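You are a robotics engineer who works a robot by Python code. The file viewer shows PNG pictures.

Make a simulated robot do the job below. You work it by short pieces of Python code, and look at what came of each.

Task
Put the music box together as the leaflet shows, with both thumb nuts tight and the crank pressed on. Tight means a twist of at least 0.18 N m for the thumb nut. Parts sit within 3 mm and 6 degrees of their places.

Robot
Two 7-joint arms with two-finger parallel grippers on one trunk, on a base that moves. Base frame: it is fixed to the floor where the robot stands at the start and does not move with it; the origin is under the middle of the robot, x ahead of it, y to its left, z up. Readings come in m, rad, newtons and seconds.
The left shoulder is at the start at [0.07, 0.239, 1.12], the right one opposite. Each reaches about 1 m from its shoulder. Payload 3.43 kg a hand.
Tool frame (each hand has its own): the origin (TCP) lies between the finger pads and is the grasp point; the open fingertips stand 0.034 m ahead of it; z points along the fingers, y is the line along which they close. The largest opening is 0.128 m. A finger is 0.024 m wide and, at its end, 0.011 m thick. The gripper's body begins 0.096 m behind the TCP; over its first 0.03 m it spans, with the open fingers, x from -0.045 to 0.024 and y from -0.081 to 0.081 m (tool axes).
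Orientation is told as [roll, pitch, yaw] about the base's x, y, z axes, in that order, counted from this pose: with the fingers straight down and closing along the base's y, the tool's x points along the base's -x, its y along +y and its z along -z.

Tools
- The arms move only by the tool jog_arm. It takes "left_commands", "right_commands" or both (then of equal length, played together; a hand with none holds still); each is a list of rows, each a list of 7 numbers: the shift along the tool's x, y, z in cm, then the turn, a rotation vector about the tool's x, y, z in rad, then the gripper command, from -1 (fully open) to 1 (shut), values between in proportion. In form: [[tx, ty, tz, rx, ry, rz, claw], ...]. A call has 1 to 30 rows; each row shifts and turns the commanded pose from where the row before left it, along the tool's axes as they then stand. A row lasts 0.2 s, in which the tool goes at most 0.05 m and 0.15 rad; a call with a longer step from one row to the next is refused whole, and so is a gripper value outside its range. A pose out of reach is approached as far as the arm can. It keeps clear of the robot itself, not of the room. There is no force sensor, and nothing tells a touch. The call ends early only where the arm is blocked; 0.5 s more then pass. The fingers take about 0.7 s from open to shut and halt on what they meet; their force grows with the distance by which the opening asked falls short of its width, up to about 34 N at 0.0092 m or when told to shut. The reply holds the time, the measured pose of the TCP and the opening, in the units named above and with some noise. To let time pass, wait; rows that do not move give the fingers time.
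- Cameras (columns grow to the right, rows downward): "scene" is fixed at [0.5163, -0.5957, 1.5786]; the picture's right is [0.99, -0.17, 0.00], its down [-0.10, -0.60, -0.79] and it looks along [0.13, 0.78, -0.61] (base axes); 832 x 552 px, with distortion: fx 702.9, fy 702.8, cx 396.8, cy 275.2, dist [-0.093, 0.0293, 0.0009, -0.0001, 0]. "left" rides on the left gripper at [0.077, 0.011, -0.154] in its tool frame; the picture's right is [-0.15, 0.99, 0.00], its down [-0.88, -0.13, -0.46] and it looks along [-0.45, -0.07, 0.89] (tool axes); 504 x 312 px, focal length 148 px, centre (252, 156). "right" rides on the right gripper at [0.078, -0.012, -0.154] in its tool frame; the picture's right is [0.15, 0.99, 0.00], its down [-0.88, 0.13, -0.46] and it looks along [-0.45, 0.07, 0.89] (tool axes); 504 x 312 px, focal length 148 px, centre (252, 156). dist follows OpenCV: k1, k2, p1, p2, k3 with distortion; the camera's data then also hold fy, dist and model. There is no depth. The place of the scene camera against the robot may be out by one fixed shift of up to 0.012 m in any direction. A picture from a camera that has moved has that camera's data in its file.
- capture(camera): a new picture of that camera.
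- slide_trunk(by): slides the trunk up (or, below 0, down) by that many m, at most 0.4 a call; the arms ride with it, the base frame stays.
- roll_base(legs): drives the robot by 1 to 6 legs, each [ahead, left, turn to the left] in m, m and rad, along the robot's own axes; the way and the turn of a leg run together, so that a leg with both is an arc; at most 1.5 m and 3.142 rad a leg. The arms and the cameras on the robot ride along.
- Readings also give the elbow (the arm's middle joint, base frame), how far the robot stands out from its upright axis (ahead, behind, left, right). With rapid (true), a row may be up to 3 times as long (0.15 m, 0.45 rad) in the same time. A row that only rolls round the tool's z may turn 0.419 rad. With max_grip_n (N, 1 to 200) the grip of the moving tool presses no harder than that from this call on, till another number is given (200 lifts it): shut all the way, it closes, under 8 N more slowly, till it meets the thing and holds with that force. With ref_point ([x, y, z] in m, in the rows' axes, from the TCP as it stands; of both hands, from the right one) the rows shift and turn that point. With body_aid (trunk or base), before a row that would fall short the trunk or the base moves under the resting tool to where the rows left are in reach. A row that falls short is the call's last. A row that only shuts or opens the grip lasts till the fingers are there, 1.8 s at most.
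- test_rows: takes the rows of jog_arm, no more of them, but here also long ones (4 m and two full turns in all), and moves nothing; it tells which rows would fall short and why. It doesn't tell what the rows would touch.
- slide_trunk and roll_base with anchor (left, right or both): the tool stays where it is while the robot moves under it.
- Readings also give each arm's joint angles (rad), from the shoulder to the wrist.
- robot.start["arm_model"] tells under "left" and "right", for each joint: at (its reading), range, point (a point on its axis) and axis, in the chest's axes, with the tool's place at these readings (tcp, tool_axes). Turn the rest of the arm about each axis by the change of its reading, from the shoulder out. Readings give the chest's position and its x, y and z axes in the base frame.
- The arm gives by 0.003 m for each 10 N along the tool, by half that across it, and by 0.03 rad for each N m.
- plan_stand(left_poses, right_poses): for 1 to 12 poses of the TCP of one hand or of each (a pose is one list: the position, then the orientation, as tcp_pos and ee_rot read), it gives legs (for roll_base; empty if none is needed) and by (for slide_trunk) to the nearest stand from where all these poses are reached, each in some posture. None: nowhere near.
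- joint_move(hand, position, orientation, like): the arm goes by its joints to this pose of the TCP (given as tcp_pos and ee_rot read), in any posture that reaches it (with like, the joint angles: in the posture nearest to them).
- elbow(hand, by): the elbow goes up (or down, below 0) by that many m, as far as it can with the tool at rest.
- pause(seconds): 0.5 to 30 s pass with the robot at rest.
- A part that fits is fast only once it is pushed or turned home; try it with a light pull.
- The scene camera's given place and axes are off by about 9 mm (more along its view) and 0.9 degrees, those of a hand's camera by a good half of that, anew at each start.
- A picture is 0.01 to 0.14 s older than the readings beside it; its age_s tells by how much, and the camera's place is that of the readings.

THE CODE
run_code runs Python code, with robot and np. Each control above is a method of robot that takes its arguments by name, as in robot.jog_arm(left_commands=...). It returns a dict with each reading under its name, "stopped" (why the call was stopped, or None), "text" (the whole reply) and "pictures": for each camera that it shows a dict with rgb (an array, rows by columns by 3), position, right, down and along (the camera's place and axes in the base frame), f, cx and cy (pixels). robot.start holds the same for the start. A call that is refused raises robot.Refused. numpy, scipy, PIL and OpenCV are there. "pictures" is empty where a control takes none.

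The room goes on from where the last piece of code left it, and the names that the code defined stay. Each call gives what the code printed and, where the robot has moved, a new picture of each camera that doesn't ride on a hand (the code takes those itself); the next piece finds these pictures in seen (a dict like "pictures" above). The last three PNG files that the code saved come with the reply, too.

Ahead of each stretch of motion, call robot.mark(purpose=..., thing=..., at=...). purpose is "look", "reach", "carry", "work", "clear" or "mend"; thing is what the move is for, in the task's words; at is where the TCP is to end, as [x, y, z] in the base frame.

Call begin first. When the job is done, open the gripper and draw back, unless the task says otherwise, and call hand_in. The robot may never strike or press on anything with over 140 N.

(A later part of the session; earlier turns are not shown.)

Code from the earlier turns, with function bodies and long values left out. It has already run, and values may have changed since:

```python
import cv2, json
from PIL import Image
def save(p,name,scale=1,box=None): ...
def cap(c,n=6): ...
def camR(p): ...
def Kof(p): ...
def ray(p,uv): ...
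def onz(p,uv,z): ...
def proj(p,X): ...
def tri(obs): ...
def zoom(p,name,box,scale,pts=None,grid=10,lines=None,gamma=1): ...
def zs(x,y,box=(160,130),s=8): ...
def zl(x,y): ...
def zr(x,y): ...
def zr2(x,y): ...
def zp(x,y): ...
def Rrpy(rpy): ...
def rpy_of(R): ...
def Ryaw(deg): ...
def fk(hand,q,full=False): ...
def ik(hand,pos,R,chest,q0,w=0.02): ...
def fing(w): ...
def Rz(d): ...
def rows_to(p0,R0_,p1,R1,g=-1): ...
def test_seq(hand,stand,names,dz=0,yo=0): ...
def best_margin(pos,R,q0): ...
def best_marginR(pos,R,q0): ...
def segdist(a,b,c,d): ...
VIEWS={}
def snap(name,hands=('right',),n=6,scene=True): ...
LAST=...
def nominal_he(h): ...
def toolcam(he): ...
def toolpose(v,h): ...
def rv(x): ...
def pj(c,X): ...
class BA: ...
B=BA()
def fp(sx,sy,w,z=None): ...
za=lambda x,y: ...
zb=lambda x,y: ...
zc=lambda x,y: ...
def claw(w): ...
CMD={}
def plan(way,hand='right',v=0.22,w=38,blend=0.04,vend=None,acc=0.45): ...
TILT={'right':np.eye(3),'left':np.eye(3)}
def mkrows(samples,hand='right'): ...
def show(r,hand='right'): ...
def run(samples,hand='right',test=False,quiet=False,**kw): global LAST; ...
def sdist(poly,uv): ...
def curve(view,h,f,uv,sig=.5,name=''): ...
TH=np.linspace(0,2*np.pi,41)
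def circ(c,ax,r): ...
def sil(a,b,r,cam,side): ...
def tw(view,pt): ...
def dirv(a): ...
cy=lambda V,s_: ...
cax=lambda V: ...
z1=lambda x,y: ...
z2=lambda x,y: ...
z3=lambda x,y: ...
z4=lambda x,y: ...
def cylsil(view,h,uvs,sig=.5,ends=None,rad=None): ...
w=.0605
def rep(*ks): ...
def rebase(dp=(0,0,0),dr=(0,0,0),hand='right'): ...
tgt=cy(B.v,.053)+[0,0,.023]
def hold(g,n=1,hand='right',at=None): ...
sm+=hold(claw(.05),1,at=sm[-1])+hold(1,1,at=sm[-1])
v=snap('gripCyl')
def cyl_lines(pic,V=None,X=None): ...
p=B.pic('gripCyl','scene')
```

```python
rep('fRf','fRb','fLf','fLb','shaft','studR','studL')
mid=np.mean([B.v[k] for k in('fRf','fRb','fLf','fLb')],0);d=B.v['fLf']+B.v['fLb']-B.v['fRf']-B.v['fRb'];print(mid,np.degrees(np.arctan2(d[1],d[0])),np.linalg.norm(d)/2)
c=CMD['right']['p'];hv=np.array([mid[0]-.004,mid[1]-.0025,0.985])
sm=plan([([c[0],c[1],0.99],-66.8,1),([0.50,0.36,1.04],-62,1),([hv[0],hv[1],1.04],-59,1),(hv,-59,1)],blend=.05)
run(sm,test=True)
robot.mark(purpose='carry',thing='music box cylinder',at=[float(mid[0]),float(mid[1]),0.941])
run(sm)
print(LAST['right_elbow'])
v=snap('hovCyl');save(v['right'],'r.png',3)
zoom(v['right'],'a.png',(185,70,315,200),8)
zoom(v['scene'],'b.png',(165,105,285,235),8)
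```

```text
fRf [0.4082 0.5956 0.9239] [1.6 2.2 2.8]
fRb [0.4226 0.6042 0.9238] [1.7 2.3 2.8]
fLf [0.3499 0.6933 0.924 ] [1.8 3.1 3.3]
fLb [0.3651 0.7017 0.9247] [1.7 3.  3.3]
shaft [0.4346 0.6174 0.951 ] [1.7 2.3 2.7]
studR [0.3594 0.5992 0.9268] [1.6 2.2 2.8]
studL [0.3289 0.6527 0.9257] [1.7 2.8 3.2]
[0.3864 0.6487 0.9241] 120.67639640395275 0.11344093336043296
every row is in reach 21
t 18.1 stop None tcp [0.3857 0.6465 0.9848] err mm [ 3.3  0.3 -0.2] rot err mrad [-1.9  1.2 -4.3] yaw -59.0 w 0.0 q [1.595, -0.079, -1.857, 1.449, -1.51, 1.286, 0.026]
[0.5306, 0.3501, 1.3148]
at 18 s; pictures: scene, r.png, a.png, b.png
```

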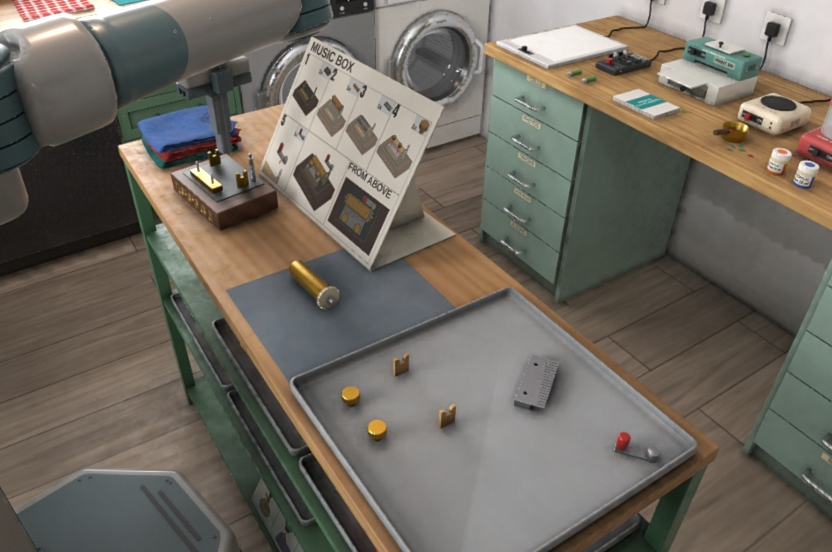

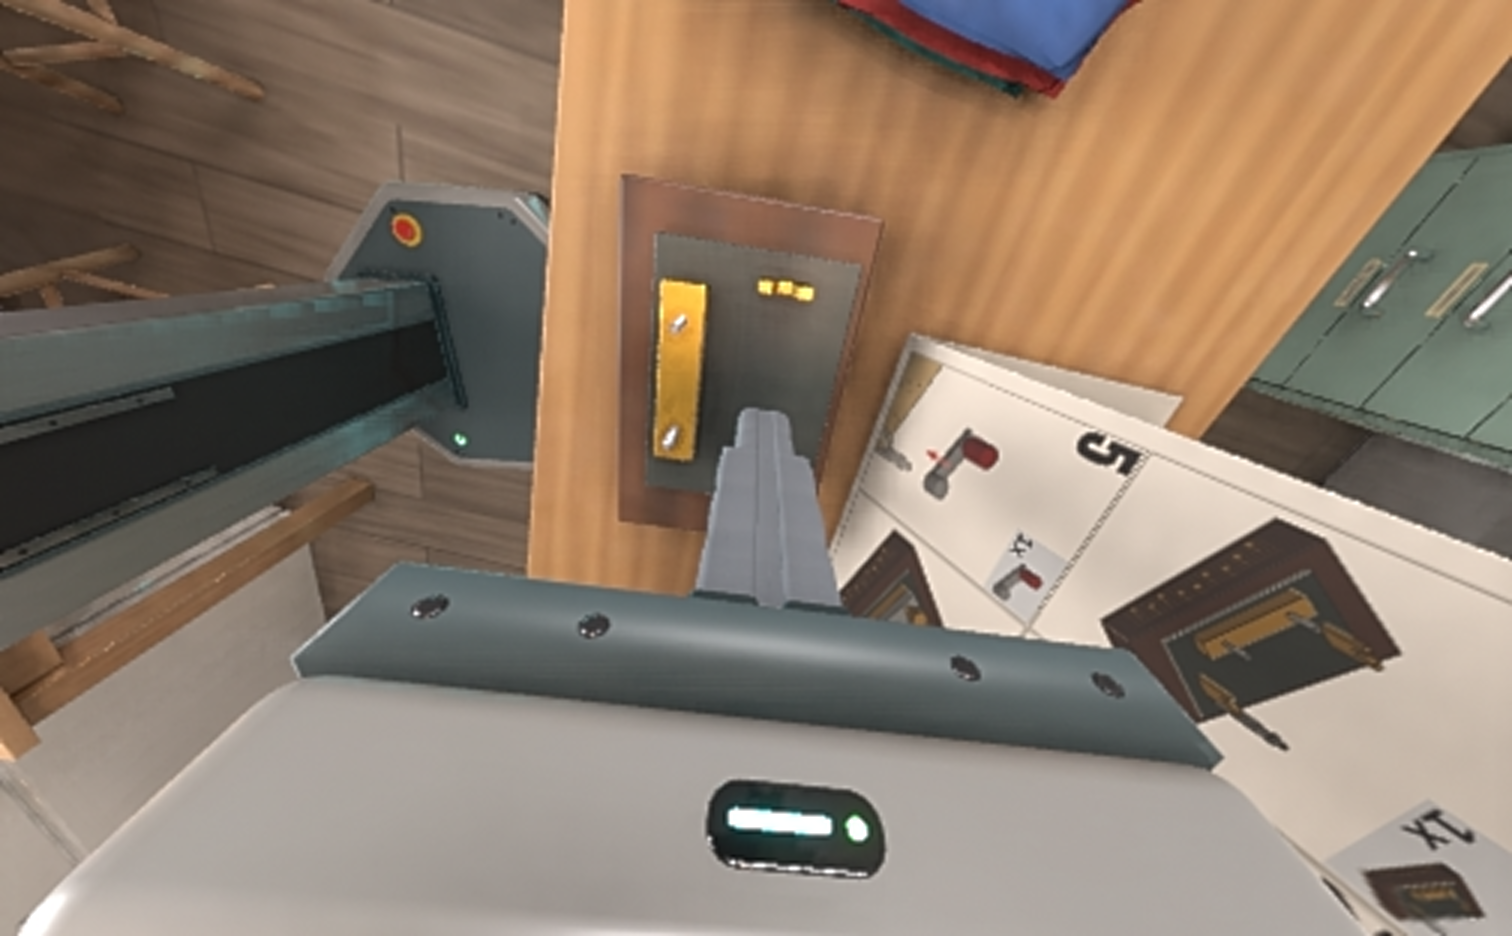

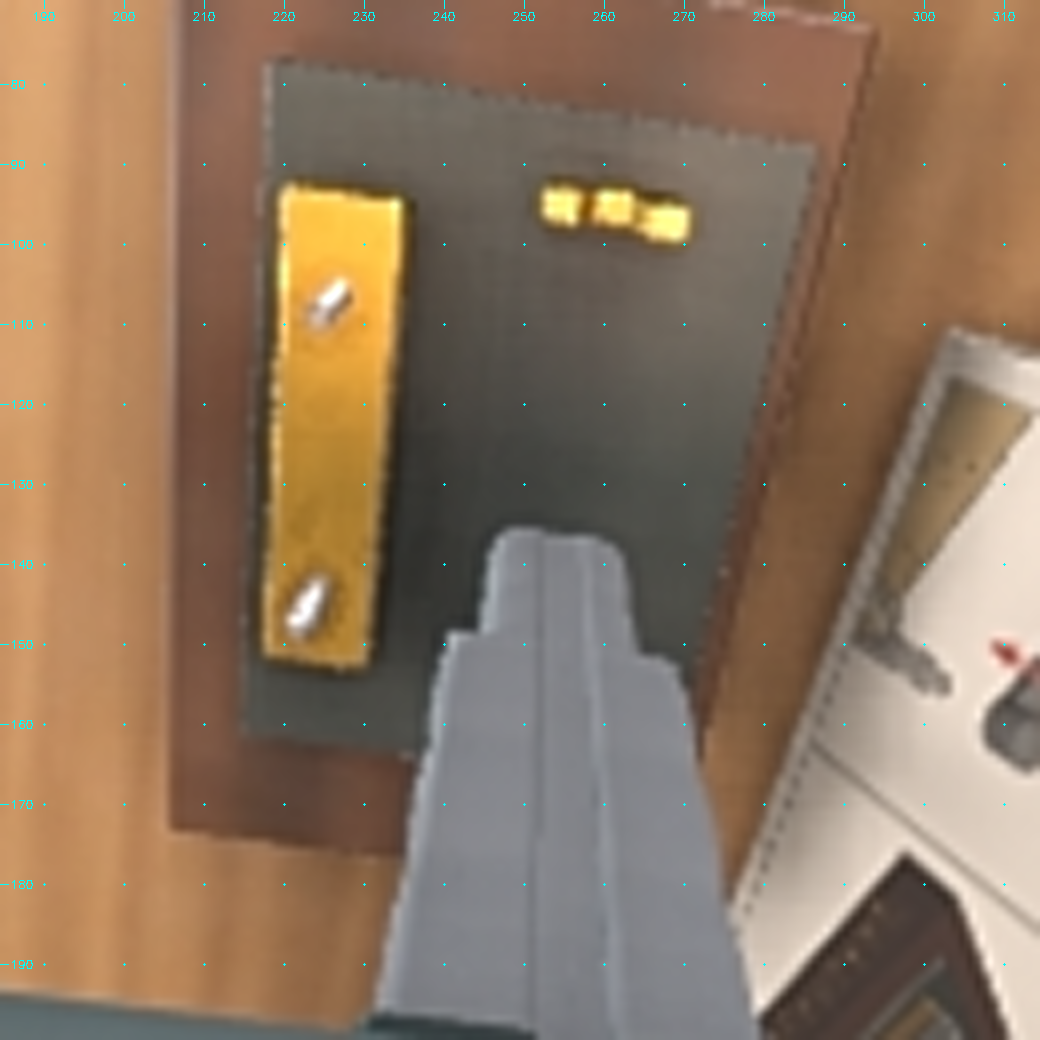

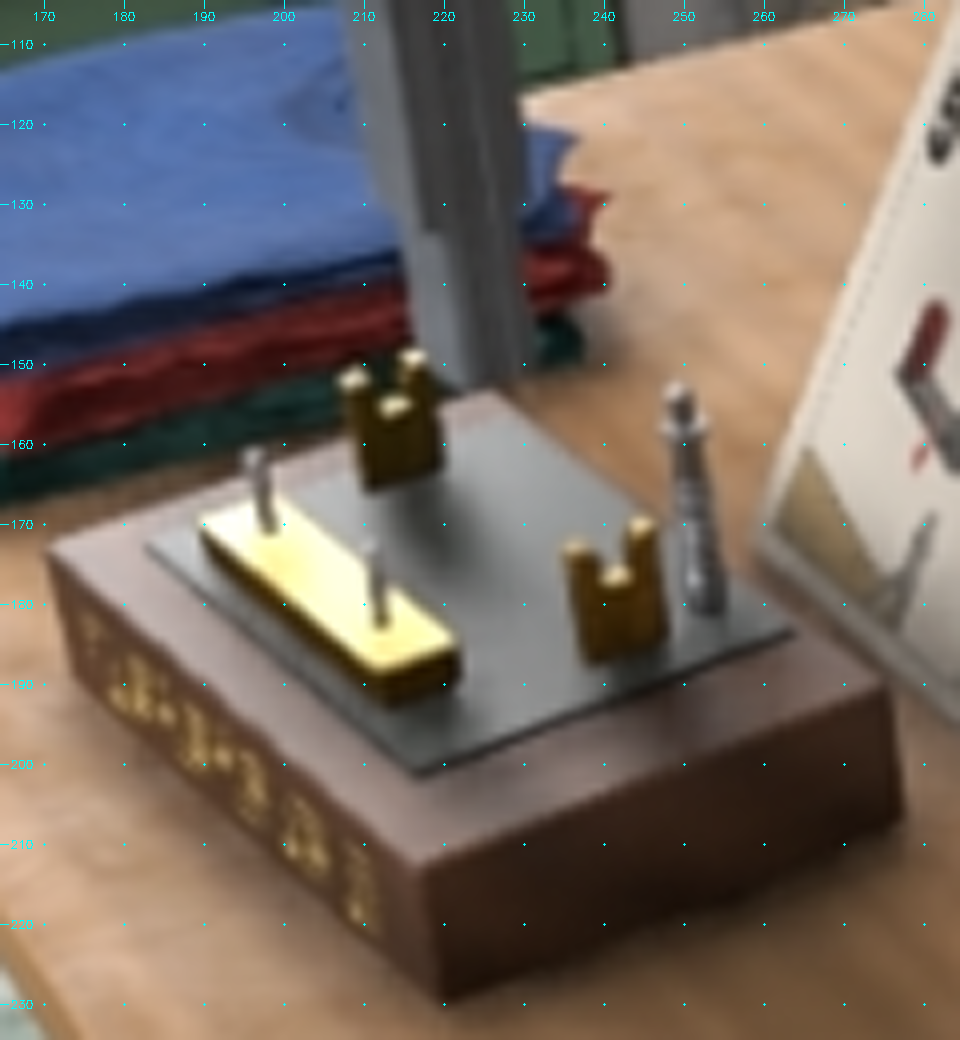

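```python
print(LAST['text'])
v=VIEWS['hovCyl']
zoom(v['scene'],'a.png',(275,248,355,320),12)
p=B.pic('gripCyl','right');tc=B.pic('tool','right')
zoom(p,'b.png',(220,115,290,195),13,lines=[proj(tc,f) for f in fing(.0315)])
print([np.round(r,3).tolist() for r in np.array(sm)[:,[0,1,2,3,4]]])
zoom(v['right'],'c.png',(275,105,504,312),5,grid=0)
```

```text
clock: 18.1
left_tcp_pos: [0.0675, 0.8278, 1.4002]
left_ee_rot: [-0.002, 0.002, 0.621]
left_grip_width: 0.1282
left_joint angles: [0.094, 2.185, 0.281, 1.855, 2.272, -1.712, 0.4]
left_elbow: [-0.2512, 0.7254, 1.5713]
right_tcp_pos: [0.3857, 0.6465, 0.9848]
right_ee_rot: [-0.002, -0.001, -1.034]
right_grip_width: 0.0
right_joint angles: [1.595, -0.079, -1.857, 1.449, -1.51, 1.286, 0.026]
right_elbow: [0.5306, 0.3501, 1.3148]
right joints allow a turn about the tool's z of: [2.967, -2.967]
trunk travel left (down, up): [-0.796, 0.144]
robot x, y, heading: [0.0289, 0.2054, 0.621]
stands out: [0.616, 0.299, 0.674, 0.301]
chest position: [0.0276, 0.2105, 1.3134]
chest axes: [[0.8137, 0.5813, -0.0033], [-0.5813, 0.8137, -0.0024], [0.0013, 0.0039, 1.0]]
[[0.665, 0.05, 0.911, -66.8, 1.0], [0.665, 0.05, 0.938, -66.8, 1.0], [0.661, 0.058, 0.978, -66.676, 1.0], [0.643, 0.091, 0.997, -66.163, 1.0], [0.623, 0.129, 1.003, -65.579, 1.0], [0.603, 0.166, 1.009, -64.994, 1.0], [0.583, 0.204, 1.015, -64.409, 1.0], [0.563, 0.242, 1.021, -63.825, 1.0], [0.543, 0.28, 1.027, -63.24, 1.0], [0.523, 0.318, 1.033, -62.656, 1.0], [0.503, 0.356, 1.038, -62.108, 1.0], [0.486, 0.395, 1.04, -61.632, 1.0], [0.469, 0.435, 1.04, -61.21, 1.0], [0.453, 0.475, 1.04, -60.79, 1.0], [0.436, 0.515, 1.04, -60.371, 1.0], [0.42, 0.555, 1.04, -59.951, 1.0], [0.403, 0.595, 1.04, -59.532, 1.0], [0.387, 0.634, 1.037, -59.129, 1.0], [0.382, 0.646, 1.011, -59.0, 1.0], [0.382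, 0.646, 0.992, -59.0, 1.0], [0.382, 0.646, 0.985, -59.0, 1.0]]
at 18 s; pictures: a.png, b.png, c.png
```

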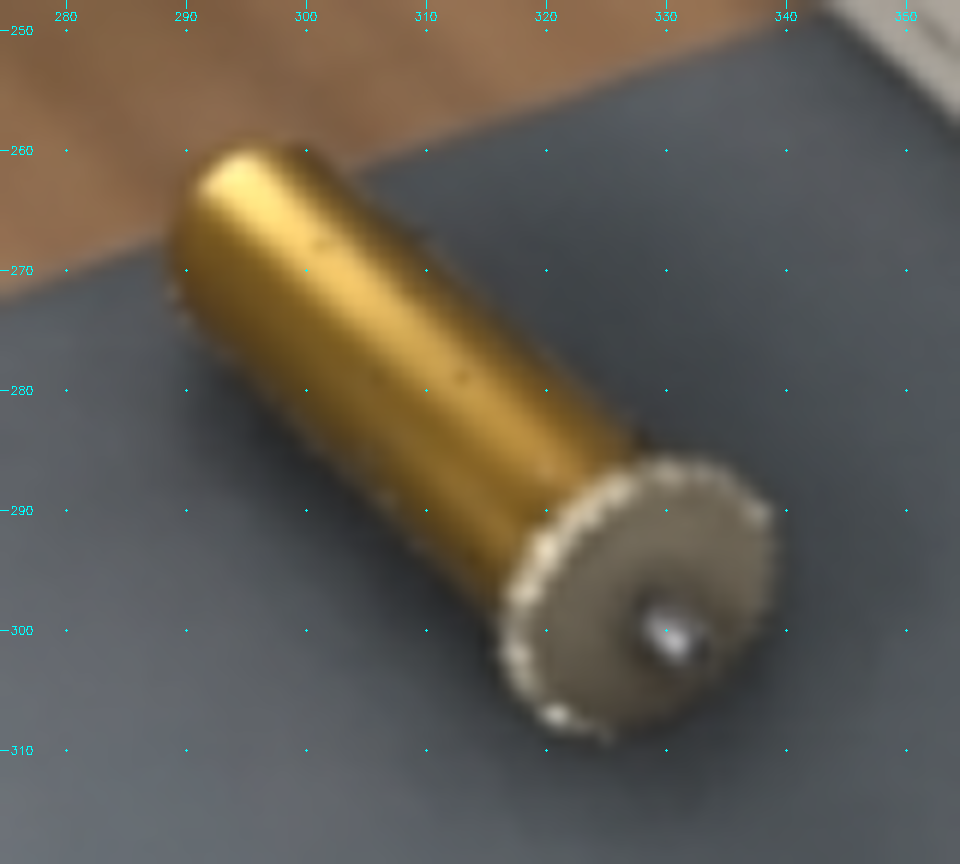

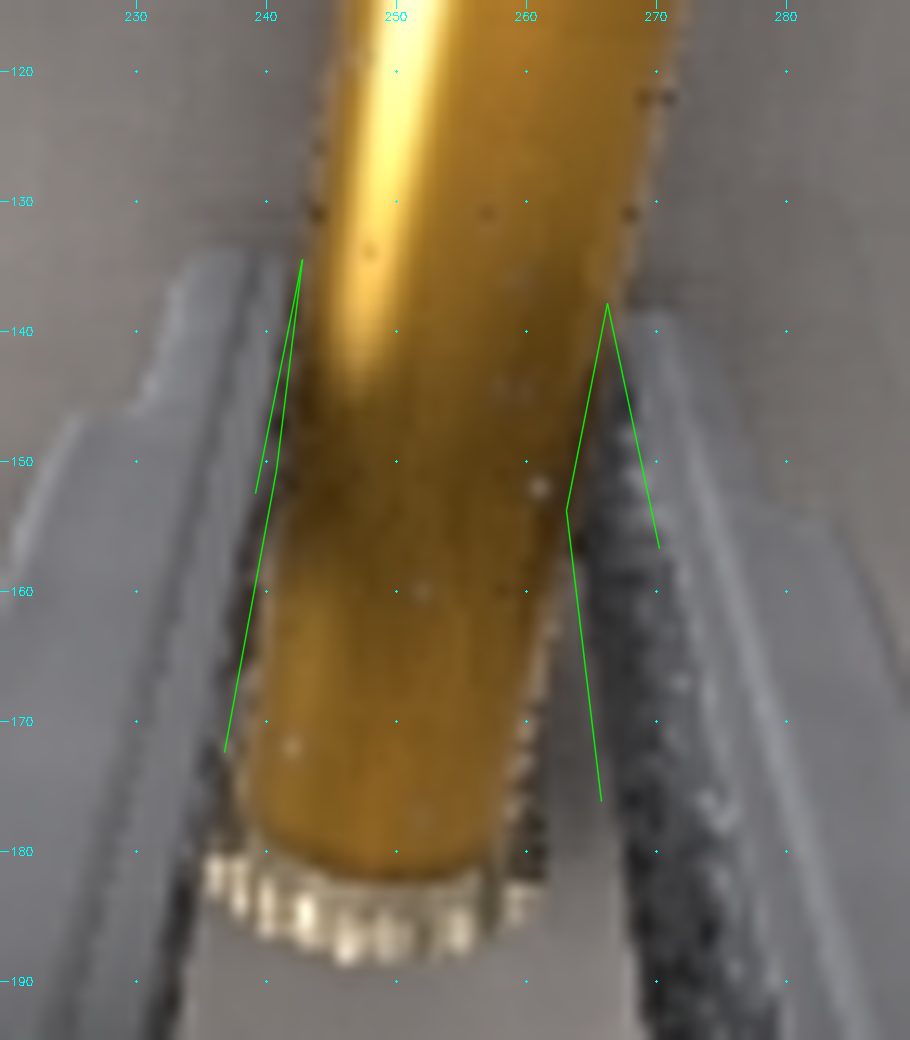

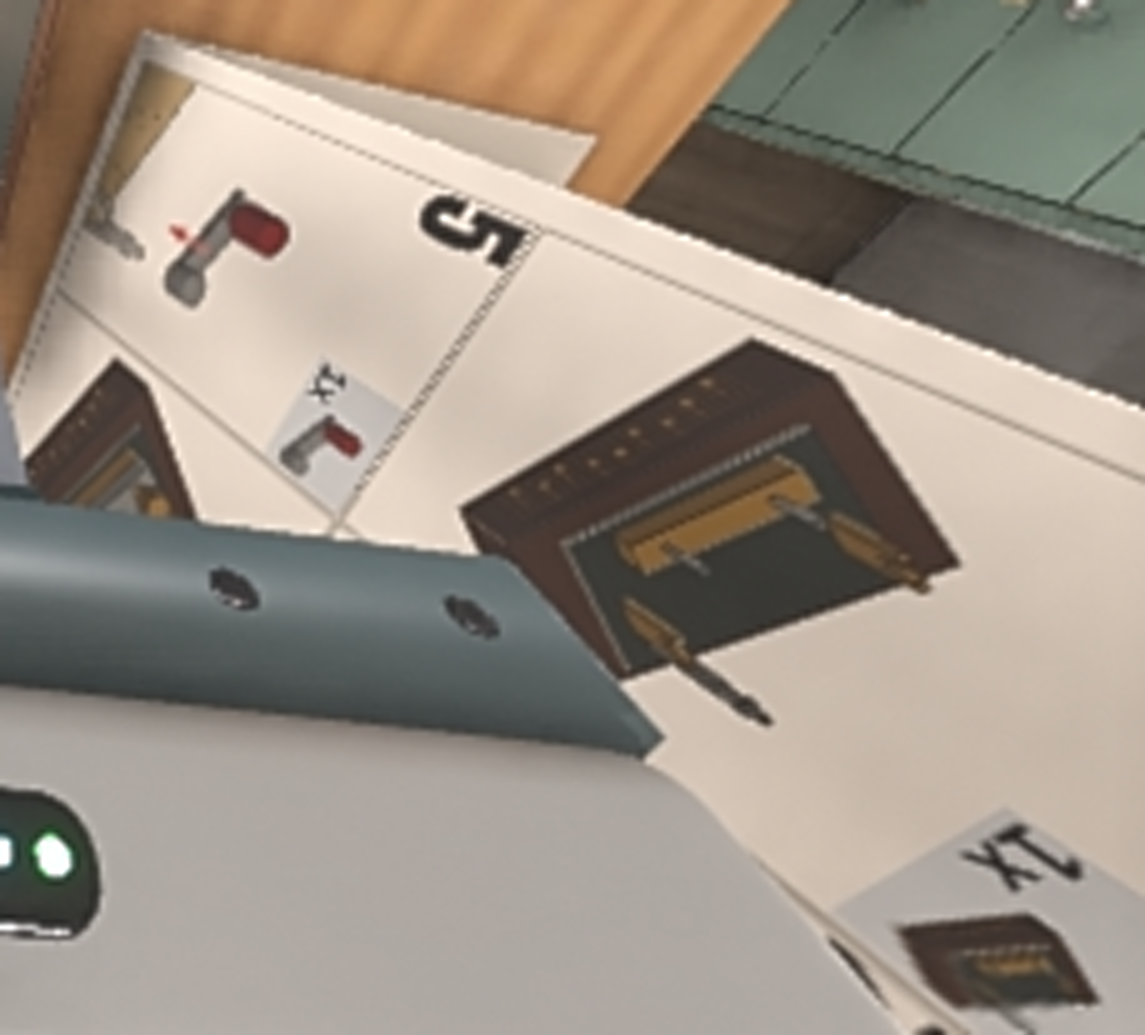

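```python
print([repr(float(q[4])) for q in sm])
z5=lambda x,y:zs(x,y,(185,70),8);z6=lambda x,y:zs(x,y,(165,105),8);z7=lambda x,y:zs(x,y,(275,248),12)
for k,uv in dict(box_FR=z5(170,829),box_FL=(207,58),box_BL=z5(879,28),pl_FL=z5(265,60),pl_FR=z5(241,735),studL=z5(321,313),studR=z5(300,626),fLf=z5(561,205),fLb=z5(668,222),leafBL=z5(950,326)).items():B.obs('hovCyl','right',k,uv,.5)
B.obs('hovCyl','scene',tw('hovCyl',(-.0116,-.0095,.0342)),z6(476,390),1.5)
B.solve()
rep('scene','he_right','fg','box_FR','box_FL','box_BL','box_BR','box_FRb','pl_FL','pl_FR','fRf','fRb','fLf','fLb','shaft','studR','studL','mat1')
ps=B.pic('hovCyl','scene')
for z in(0.869,):
    print(onz(ps,z7(687,648),z),onz(ps,z7(640,598),z),onz(ps,z7(252,228),z-.005))
```

```text
['1.0', '1.0', '0.9999999999999999', '1.0', '1.0', '1.0', '1.0', '1.0', '1.0', '1.0', '0.9999999999999999', '1.0', '1.0', '1.0', '1.0', '1.0', '1.0', '1.0', '1.0', '1.0', '1.0']
rms 0.46 n 372 155 it 2
scene [ 0.0098 -0.0049 -0.0033  0.0013  0.0082  0.0095] [3.7 2.9 4.9 3.9 3.1 3.2]
he_right [ 0.0006 -0.      0.0019  0.0055  0.0094  0.006 ] [0.6 0.4 1.1 2.  1.5 1.6]
fg [0.0117 0.0341 0.0004] [0.2 0.7 0.3]
box_FR [0.3684 0.516  0.8879] [0.9 1.  1.6]
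box_FL [0.2673 0.6861 0.887 ] [0.9 0.9 1.9]
box_BL [0.3764 0.7513 0.8887] [1.  1.1 2.5]
box_BR [0.4764 0.5818 0.8897] [1.2 1.9 2.3]
box_FRb [0.3691 0.5159 0.8522] [1.2 2.9 2.9]
pl_FL [0.2935 0.6765 0.8922] [0.9 0.9 1.9]
pl_FR [0.367  0.5535 0.8923] [0.9 1.  1.6]
fRf [0.4071 0.5961 0.924 ] [1.1 2.  2.2]
fRb [0.4215 0.6048 0.924 ] [1.1 2.  2.2]
fLf [0.3487 0.6939 0.9243] [0.8 0.9 1.8]
fLb [0.3641 0.7031 0.9244] [0.8 0.9 1.8]
shaft [0.4335 0.6179 0.9512] [1.1 2.  2.2]
studR [0.3582 0.602  0.9249] [0.8 0.9 1.6]
studL [0.3276 0.6542 0.9252] [0.8 0.9 1.7]
mat1 [0.3879 0.3383 0.8478] [1.1 1.4 1.9]
[0.5571 0.2566 0.869 ] [0.5518 0.2678 0.869 ] [0.5041 0.3644 0.864 ]
at 18 s; pictures: none, as the robot has not moved
```

```python
def claw(w): return round(float(np.clip(1-2*w/0.128,-1,1)),4)
def plan(way,hand='right',v=0.22,w=38,blend=0.04,acc=0.45):
    """way: (pos,yaw,claw); the claw value is set in one step when that leg begins"""
    c=CMD[hand];W=np.array([np.r_[c['p'],c['yaw'],0]]+[np.r_[p,y,i+1] for i,(p,y,g) in enumerate(way)],float);k=v/w
    L=lambda d:max(np.linalg.norm(d[:3]),abs(d[3])*k,1e-6)
    pts=[W[0]]
    for i in range(1,len(W)-1):
        a,b=W[i-1]-W[i],W[i+1]-W[i];r=min(blend,L(a)*.5,L(b)*.5)
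        A,Bb=W[i]+a*r/L(a),W[i]+b*r/L(b)
        for t in np.linspace(0,1,15):pts.append((1-t)**2*A+2*t*(1-t)*W[i]+t*t*Bb)
    pts.append(W[-1]);pts=np.array(pts)
    s=np.r_[0,np.cumsum([L(d) for d in np.diff(pts,axis=0)])];S=s[-1]
    ss=np.linspace(0,S,2001);m=(ss[1:]+ss[:-1])/2
    vv=np.minimum(v,np.minimum(np.sqrt(2*acc*m),np.sqrt(2*acc*.7*(S-m))))
    T=np.r_[0,np.cumsum(np.diff(ss)/vv)];n=max(1,int(np.ceil(T[-1]/.2)))
    sk=np.interp(np.linspace(0,T[-1],n+1)[1:],T,ss);out=[]
    for x in sk:
        q=np.array([np.interp(x,s,pts[:,j]) for j in range(5)]);q[4]=float(way[int(np.clip(np.ceil(q[4]-1e-9)-1,0,len(way)-1))][2]);out.append(q)
    return out
rebase((.002,.0005,0),(-.001,.001,-.003))
c=CMD['right']['p'];g=claw(.055)
sm=plan([([c[0]+.005,c[1]-.025,1.025],-59,g),([0.47,0.42,1.02],-62,g),([0.529,0.314,0.99],-63.5,g),([0.529,0.314,0.94],-63.5,g)],blend=.04)
print(np.array(sm)[:5],set(q[4] for q in sm))
robot.mark(purpose='mend',thing='music box cylinder',at=[0.529,0.314,0.886])
run(sm)
v=snap('preCyl2');save(v['right'],'r.png',3)
zoom(v['right'],'a.png',(210,80,300,185),10)
zoom(v['scene'],'b.png',(270,215,360,320),9)
```

```text
[[  0.3854   0.6418   0.9928 -59.       0.1406]
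 [  0.3887   0.627    1.014  -59.0228   0.1406]
 [  0.4016   0.5912   1.0242 -59.4537   0.1406]
 [  0.4174   0.5516   1.0233 -60.0425   0.1406]
 [  0.4332   0.512    1.0223 -60.6313   0.1406]] {np.float64(0.1406)}
t 21.8 stop None tcp [0.5287 0.3138 0.9416] err mm [-0.3 -0.2  1.6] rot err mrad [ 2.7 -0.9  4.3] yaw -63.5 w 0.0555 q [1.614, 0.745, -2.056, 2.171, -1.817, 1.178, 0.051]
at 22 s; pictures: scene, r.png, a.png, b.png
```

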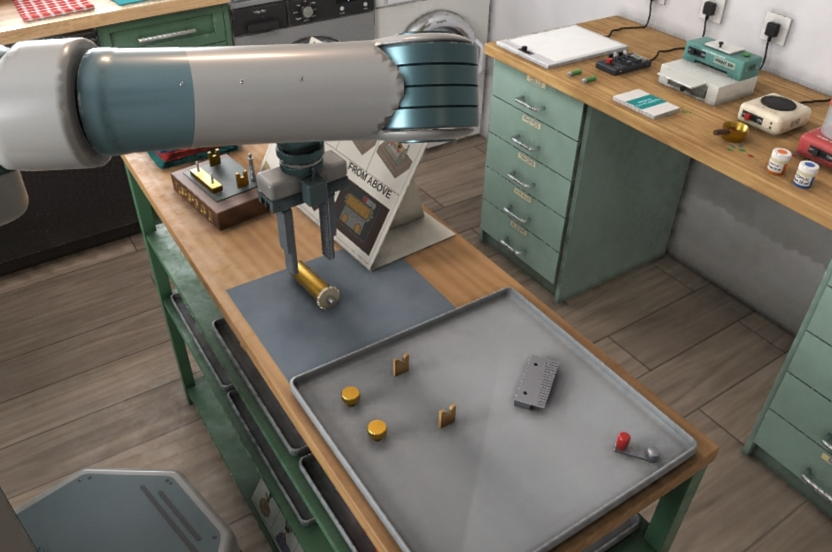

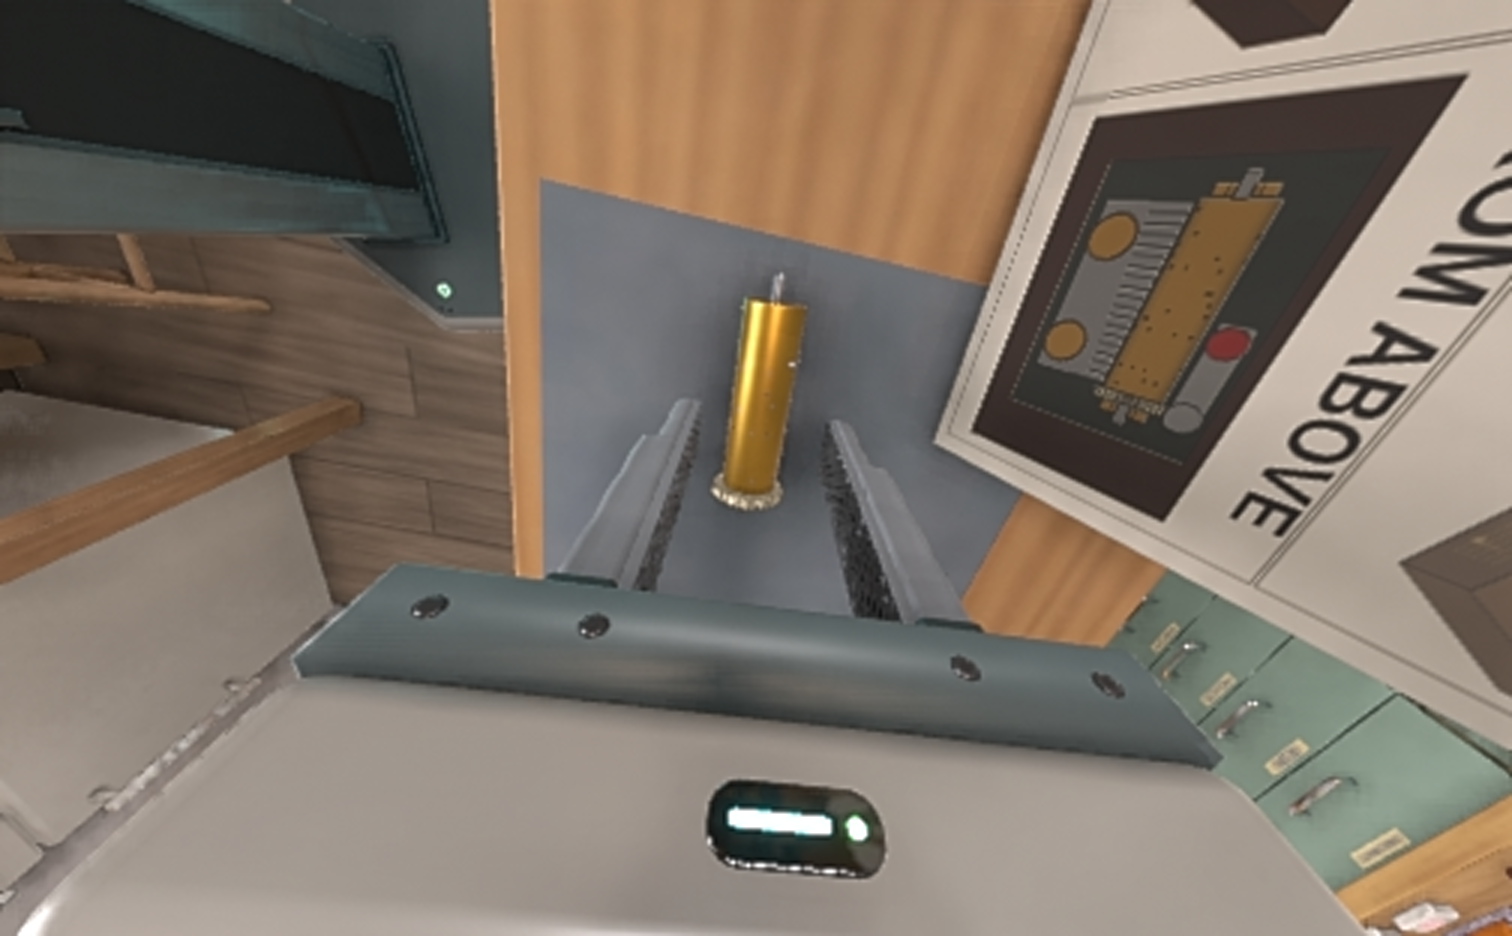

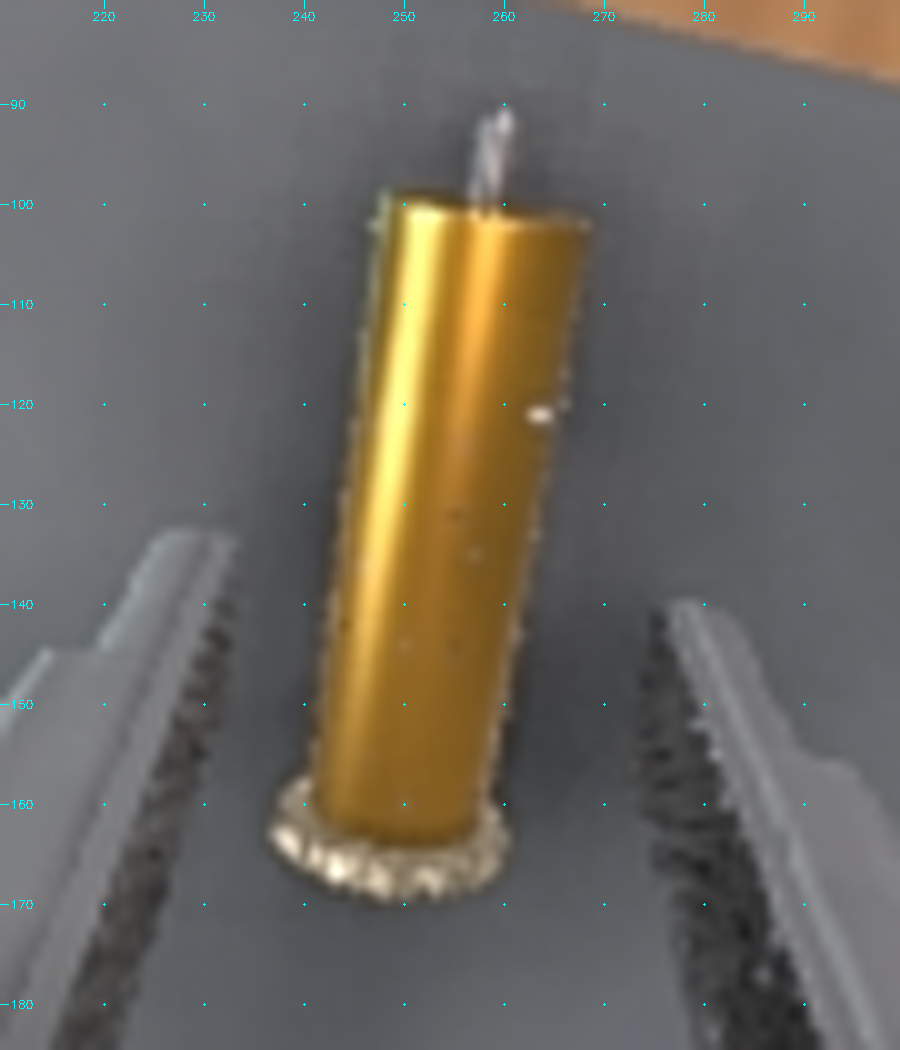

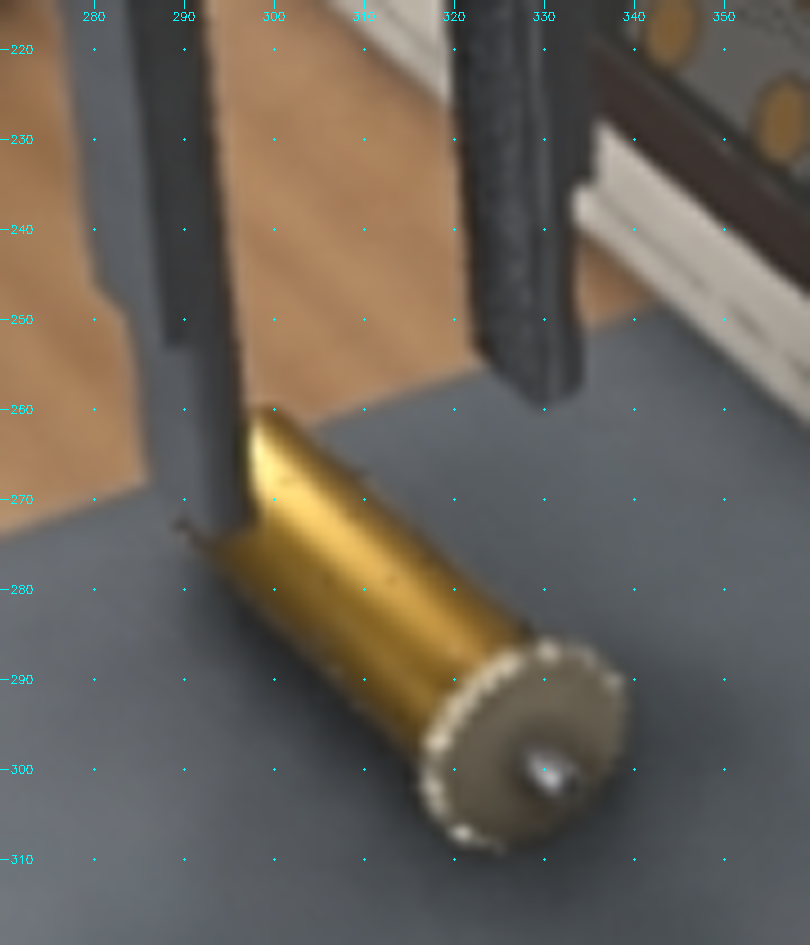

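```python
v=VIEWS['preCyl2']
src=np.float32([[1095,119],[973,428],[1166,521],[1469,73]])/3-1/3
W,H=1386,889
M=cv2.getPerspectiveTransform(src,np.float32([[0,H],[W,H],[W,0],[0,0]]))
im=cv2.warpPerspective(v['right']['rgb'],M,(W,H),flags=cv2.INTER_CUBIC);Image.fromarray((255*(im/255.)**.7).astype(np.uint8)).save('plan.png')
def d2(a,p): return np.array([np.cos(a)*np.cos(p),np.sin(a)*np.cos(p),np.sin(p)])
def addcyl(name,x0,sig=None):
    B.var(name,x0,sig);ax=lambda V:d2(V[name][3],V[name][4]);pt=lambda V,s_:V[name][:3]+ax(V)*s_;return pt,ax
c2,ax2=addcyl('cyl2',[.505,.36,.864,np.radians(-63.5),.045],[1,1,1,1,.02])
za=lambda x,y:zs(x,y,(210,80),10);zb=lambda x,y:zs(x,y,(270,215),9)
E2=lambda V:(c2(V,-.01),c2(V,.11))
cylsil('preCyl2','right',[[za(376,250),za(345,500),za(315,760)],[za(586,260),za(541,500),za(493,760)]],ends=E2)
cylsil('hovCyl','scene',[[z7(350,182),z7(490,310),z7(630,435)],[z7(200,335),z7(350,470),z7(490,600)]],.7,ends=E2)
curve('preCyl2','right',lambda V,c:circ(c2(V,0),ax2(V),V['cyld'][0]),[za(425,203),za(540,216)],.7,'end')
curve('preCyl2','right',lambda V,c:circ(c2(V,V['cyld'][1]),ax2(V),V['cyld'][0]),[za(335,829),za(400,849),za(455,843)],.5,'barrel/gear')
curve('preCyl2','right',lambda V,c:circ(c2(V,V['cyld'][1]+V['cyld'][2]),ax2(V),V['cyld'][3]),[za(269,835),za(315,878),za(390,900),za(455,892),za(508,845)],.6,'gear')
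curve('hovCyl','scene',lambda V,c:circ(c2(V,V['cyld'][1]),ax2(V),V['cyld'][3]),[z7(497,635),z7(530,545),z7(605,478),z7(665,457)],.7,'gear')
curve('hovCyl','scene',lambda V,c:circ(c2(V,V['cyld'][1]+V['cyld'][2]),ax2(V),V['cyld'][3]),[z7(781,555),z7(765,625),z7(700,700),z7(605,740),z7(755,490)],.7,'gear')
curve('hovCyl','scene',lambda V,c:circ(c2(V,0),ax2(V),V['cyld'][0]),[z7(168,240),z7(200,178),z7(262,142)],.7,'end')
B.obs('preCyl2','right',lambda V:c2(V,V['cyld'][4]),za(500,112),.6)
B.obs('hovCyl','scene',lambda V:c2(V,V['cyld'][5]),z7(690,650),.8)
B.obs('preCyl2','right','mat1',(179.7,59.3),.5)
w=.0555
B.obs('preCyl2','scene',tw('preCyl2',fp(-1,1,w)),zb(538,406),.7);B.obs('preCyl2','scene',tw('preCyl2',fp(1,1,w)),zb(474,352),.7);B.obs('preCyl2','scene',tw('preCyl2',fp(-1,-1,w)),zb(258,522),.8)
B.fn('matflat',lambda V:np.array([V['mat1'][2]-V['mat2'][2],V['mat1'][2]-V['mat3'][2]])/.0005)
B.solve();rep('scene','he_right','cyl2','cyld','mat1')
print(np.degrees(B.v['cyl2'][3:]),c2(B.v,.053),B.tool('preCyl2')[0])
```

```text
rms 0.48 n 431 166 it 3
scene [ 0.0102 -0.0052 -0.0016  0.0023  0.0087  0.0081] [3.5 2.8 4.7 3.8 3.  3. ]
he_right [ 0.0006 -0.0001  0.002   0.0058  0.009   0.0056] [0.5 0.4 1.  1.9 1.5 1.6]
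cyl2 [ 0.5046  0.3615  0.8653 -1.0977  0.0273] [0.6 0.8 1.3 5.8 9.6]
cyld [ 0.0149  0.1006  0.0058  0.0202 -0.0111  0.1162] [0.2 0.6 0.6 0.4 0.7 1.2]
mat1 [0.3862 0.3393 0.8487] [0.8 0.8 1.4]
[-62.8913   1.5638] [0.5288 0.3143 0.8667] [0.5294 0.3139 0.9407]
at 22 s; pictures: plan.png
```

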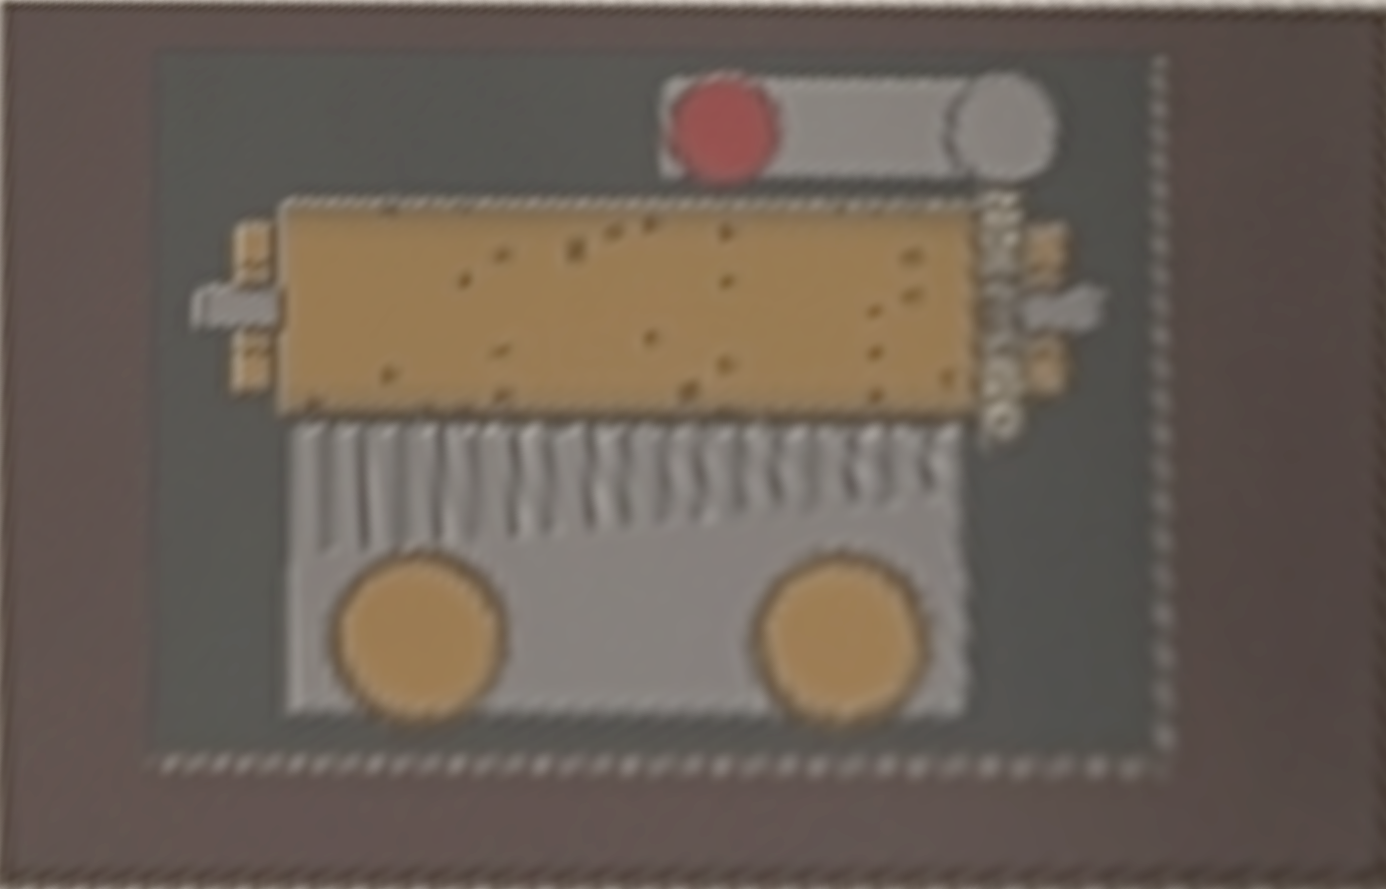

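```python
d=dirv(np.radians(-62.9));TILT['right']=rv(np.radians(2)*np.cross(d,[0,0,1]))
rebase((0,0,.0005),(.001,0,.002))
tgt=c2(B.v,.053)+TILT['right']@[0,0,.022]
sm=plan([(tgt,-62.9,g)],v=.1)
sm+=hold(g,1,at=sm[-1])+hold(1.0,2,at=sm[-1])
run(sm)
v=snap('gripCyl2')
TILT['right']=np.eye(3)
robot.mark(purpose='carry',thing='music box cylinder',at=[0.385,0.650,0.94])
sm=plan([(tgt+[-.004,.0,.06],-62.5,1.0)],v=.15)
run(sm)
v2=snap('liftCyl2')
def cyl_lines(pic,pt,ax):
    V=B.v;c=pic['position'];a,b=pt(V,0),pt(V,V['cyld'][1]);r=V['cyld'][0]
    L=[sil(a,b,r,c,1),sil(a,b,r,c,-1),circ(a,ax(V),r),circ(b,ax(V),r),circ(pt(V,V['cyld'][1]+V['cyld'][2]),ax(V),V['cyld'][3]),np.array([pt(V,V['cyld'][4]),pt(V,V['cyld'][5])])]
    return [proj(pic,l) for l in L]
p=B.pic('gripCyl2','right');ln=cyl_lines(p,c2,ax2);zoom(p,'a.png',(215,85,295,195),9,lines=ln)
zoom(v2['right'],'b.png',(215,85,295,195),9,lines=ln)
zoom(v2['scene'],'c.png',(265,200,355,300),9)
```

```text
t 23.7 stop None tcp [0.5309 0.3149 0.8886] err mm [ 2.5 -0.1 -0.1] rot err mrad [ 1.7  5.3 -1.3] yaw -62.9 w 0.0317 q [1.513, 0.695, -2.094, 2.087, -1.909, 1.145, 0.059]
t 25.0 stop None tcp [0.5244 0.3138 0.948 ] err mm [-0.  -1.2 -0.7] rot err mrad [-3.2  1.7 -7.2] yaw -62.5 w 0.0317 q [1.602, 0.742, -2.035, 2.178, -1.815, 1.197, 0.054]
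at 25 s; pictures: scene, a.png, b.png, c.png
```

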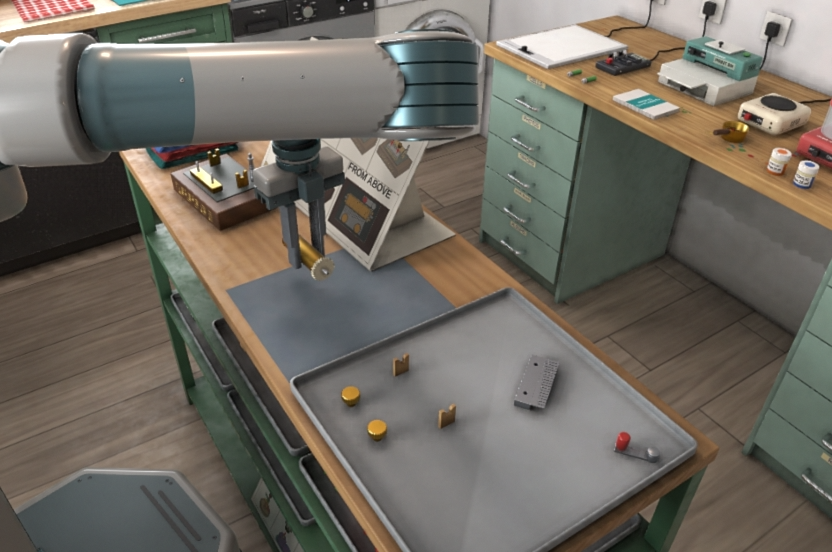

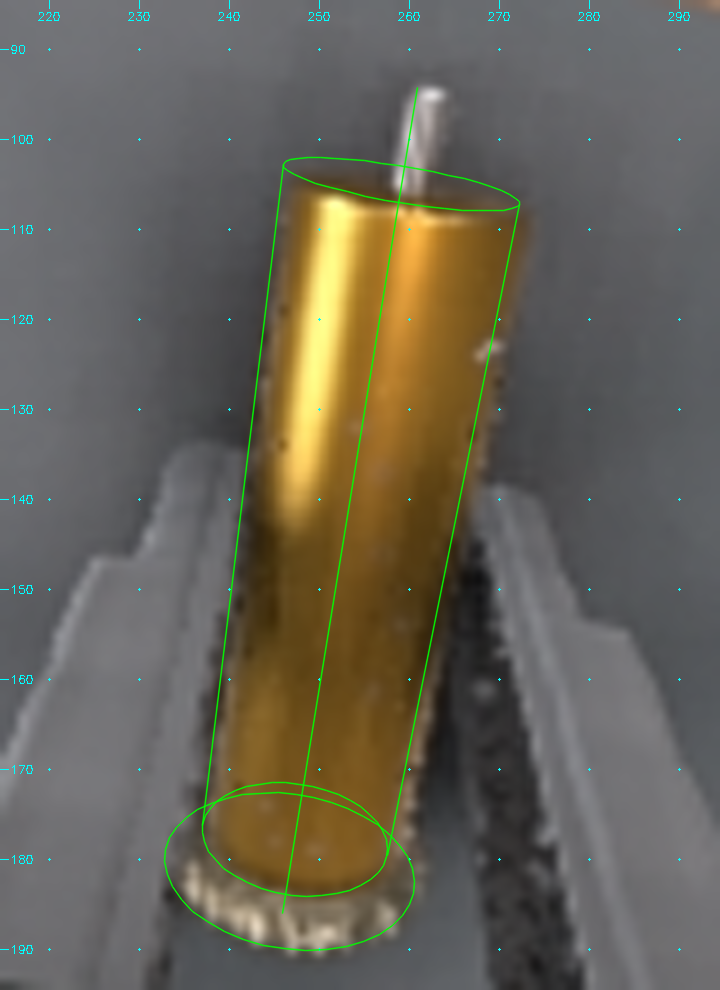

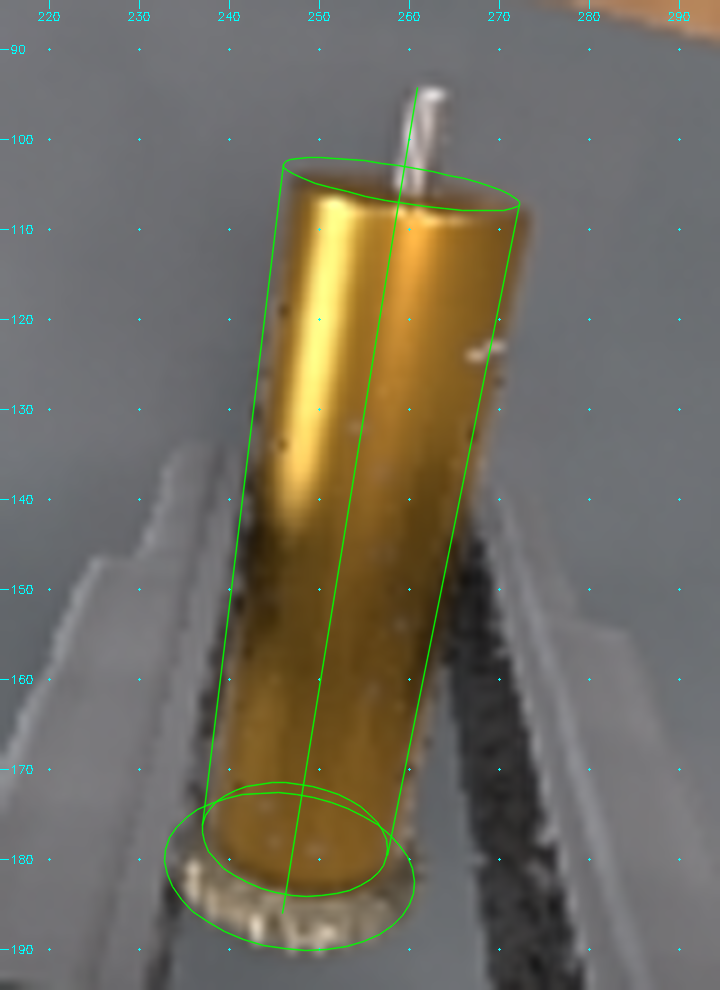

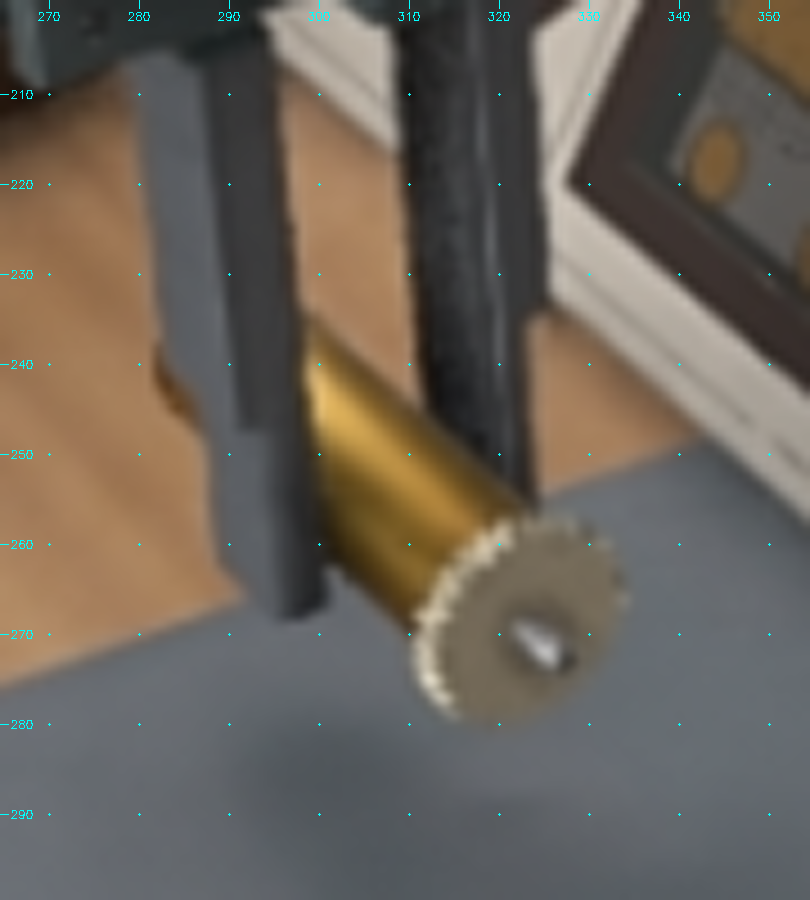

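```python
mid=np.mean([B.v[k] for k in('fRf','fRb','fLf','fLb')],0);print(mid)
U=dirv(np.radians(120.7));Vv=dirv(np.radians(30.7))
hv=mid-.004*Vv;hv[2]=.975
sm=plan([([0.50,0.37,1.015],-62,1.0),([hv[0],hv[1],1.025],-59.3,1.0),(hv,-59.3,1.0)],blend=.04)
run(sm)
v=snap('hovCyl2')
zoom(v['right'],'a.png',(195,55,305,195),8,lines=None)
zoom(v['scene'],'b.png',(180,120,280,215),11)
```

```text
[0.3852 0.6496 0.9248]
t 28.5 stop None tcp [0.383  0.6483 0.9728] err mm [ 1.2  0.7 -2.2] rot err mrad [-3.2  1.6 -7. ] yaw -59.3 w 0.0317 q [1.571, -0.087, -1.868, 1.436, -1.531, 1.278, 0.038]
at 29 s; pictures: scene, a.png, b.png
```

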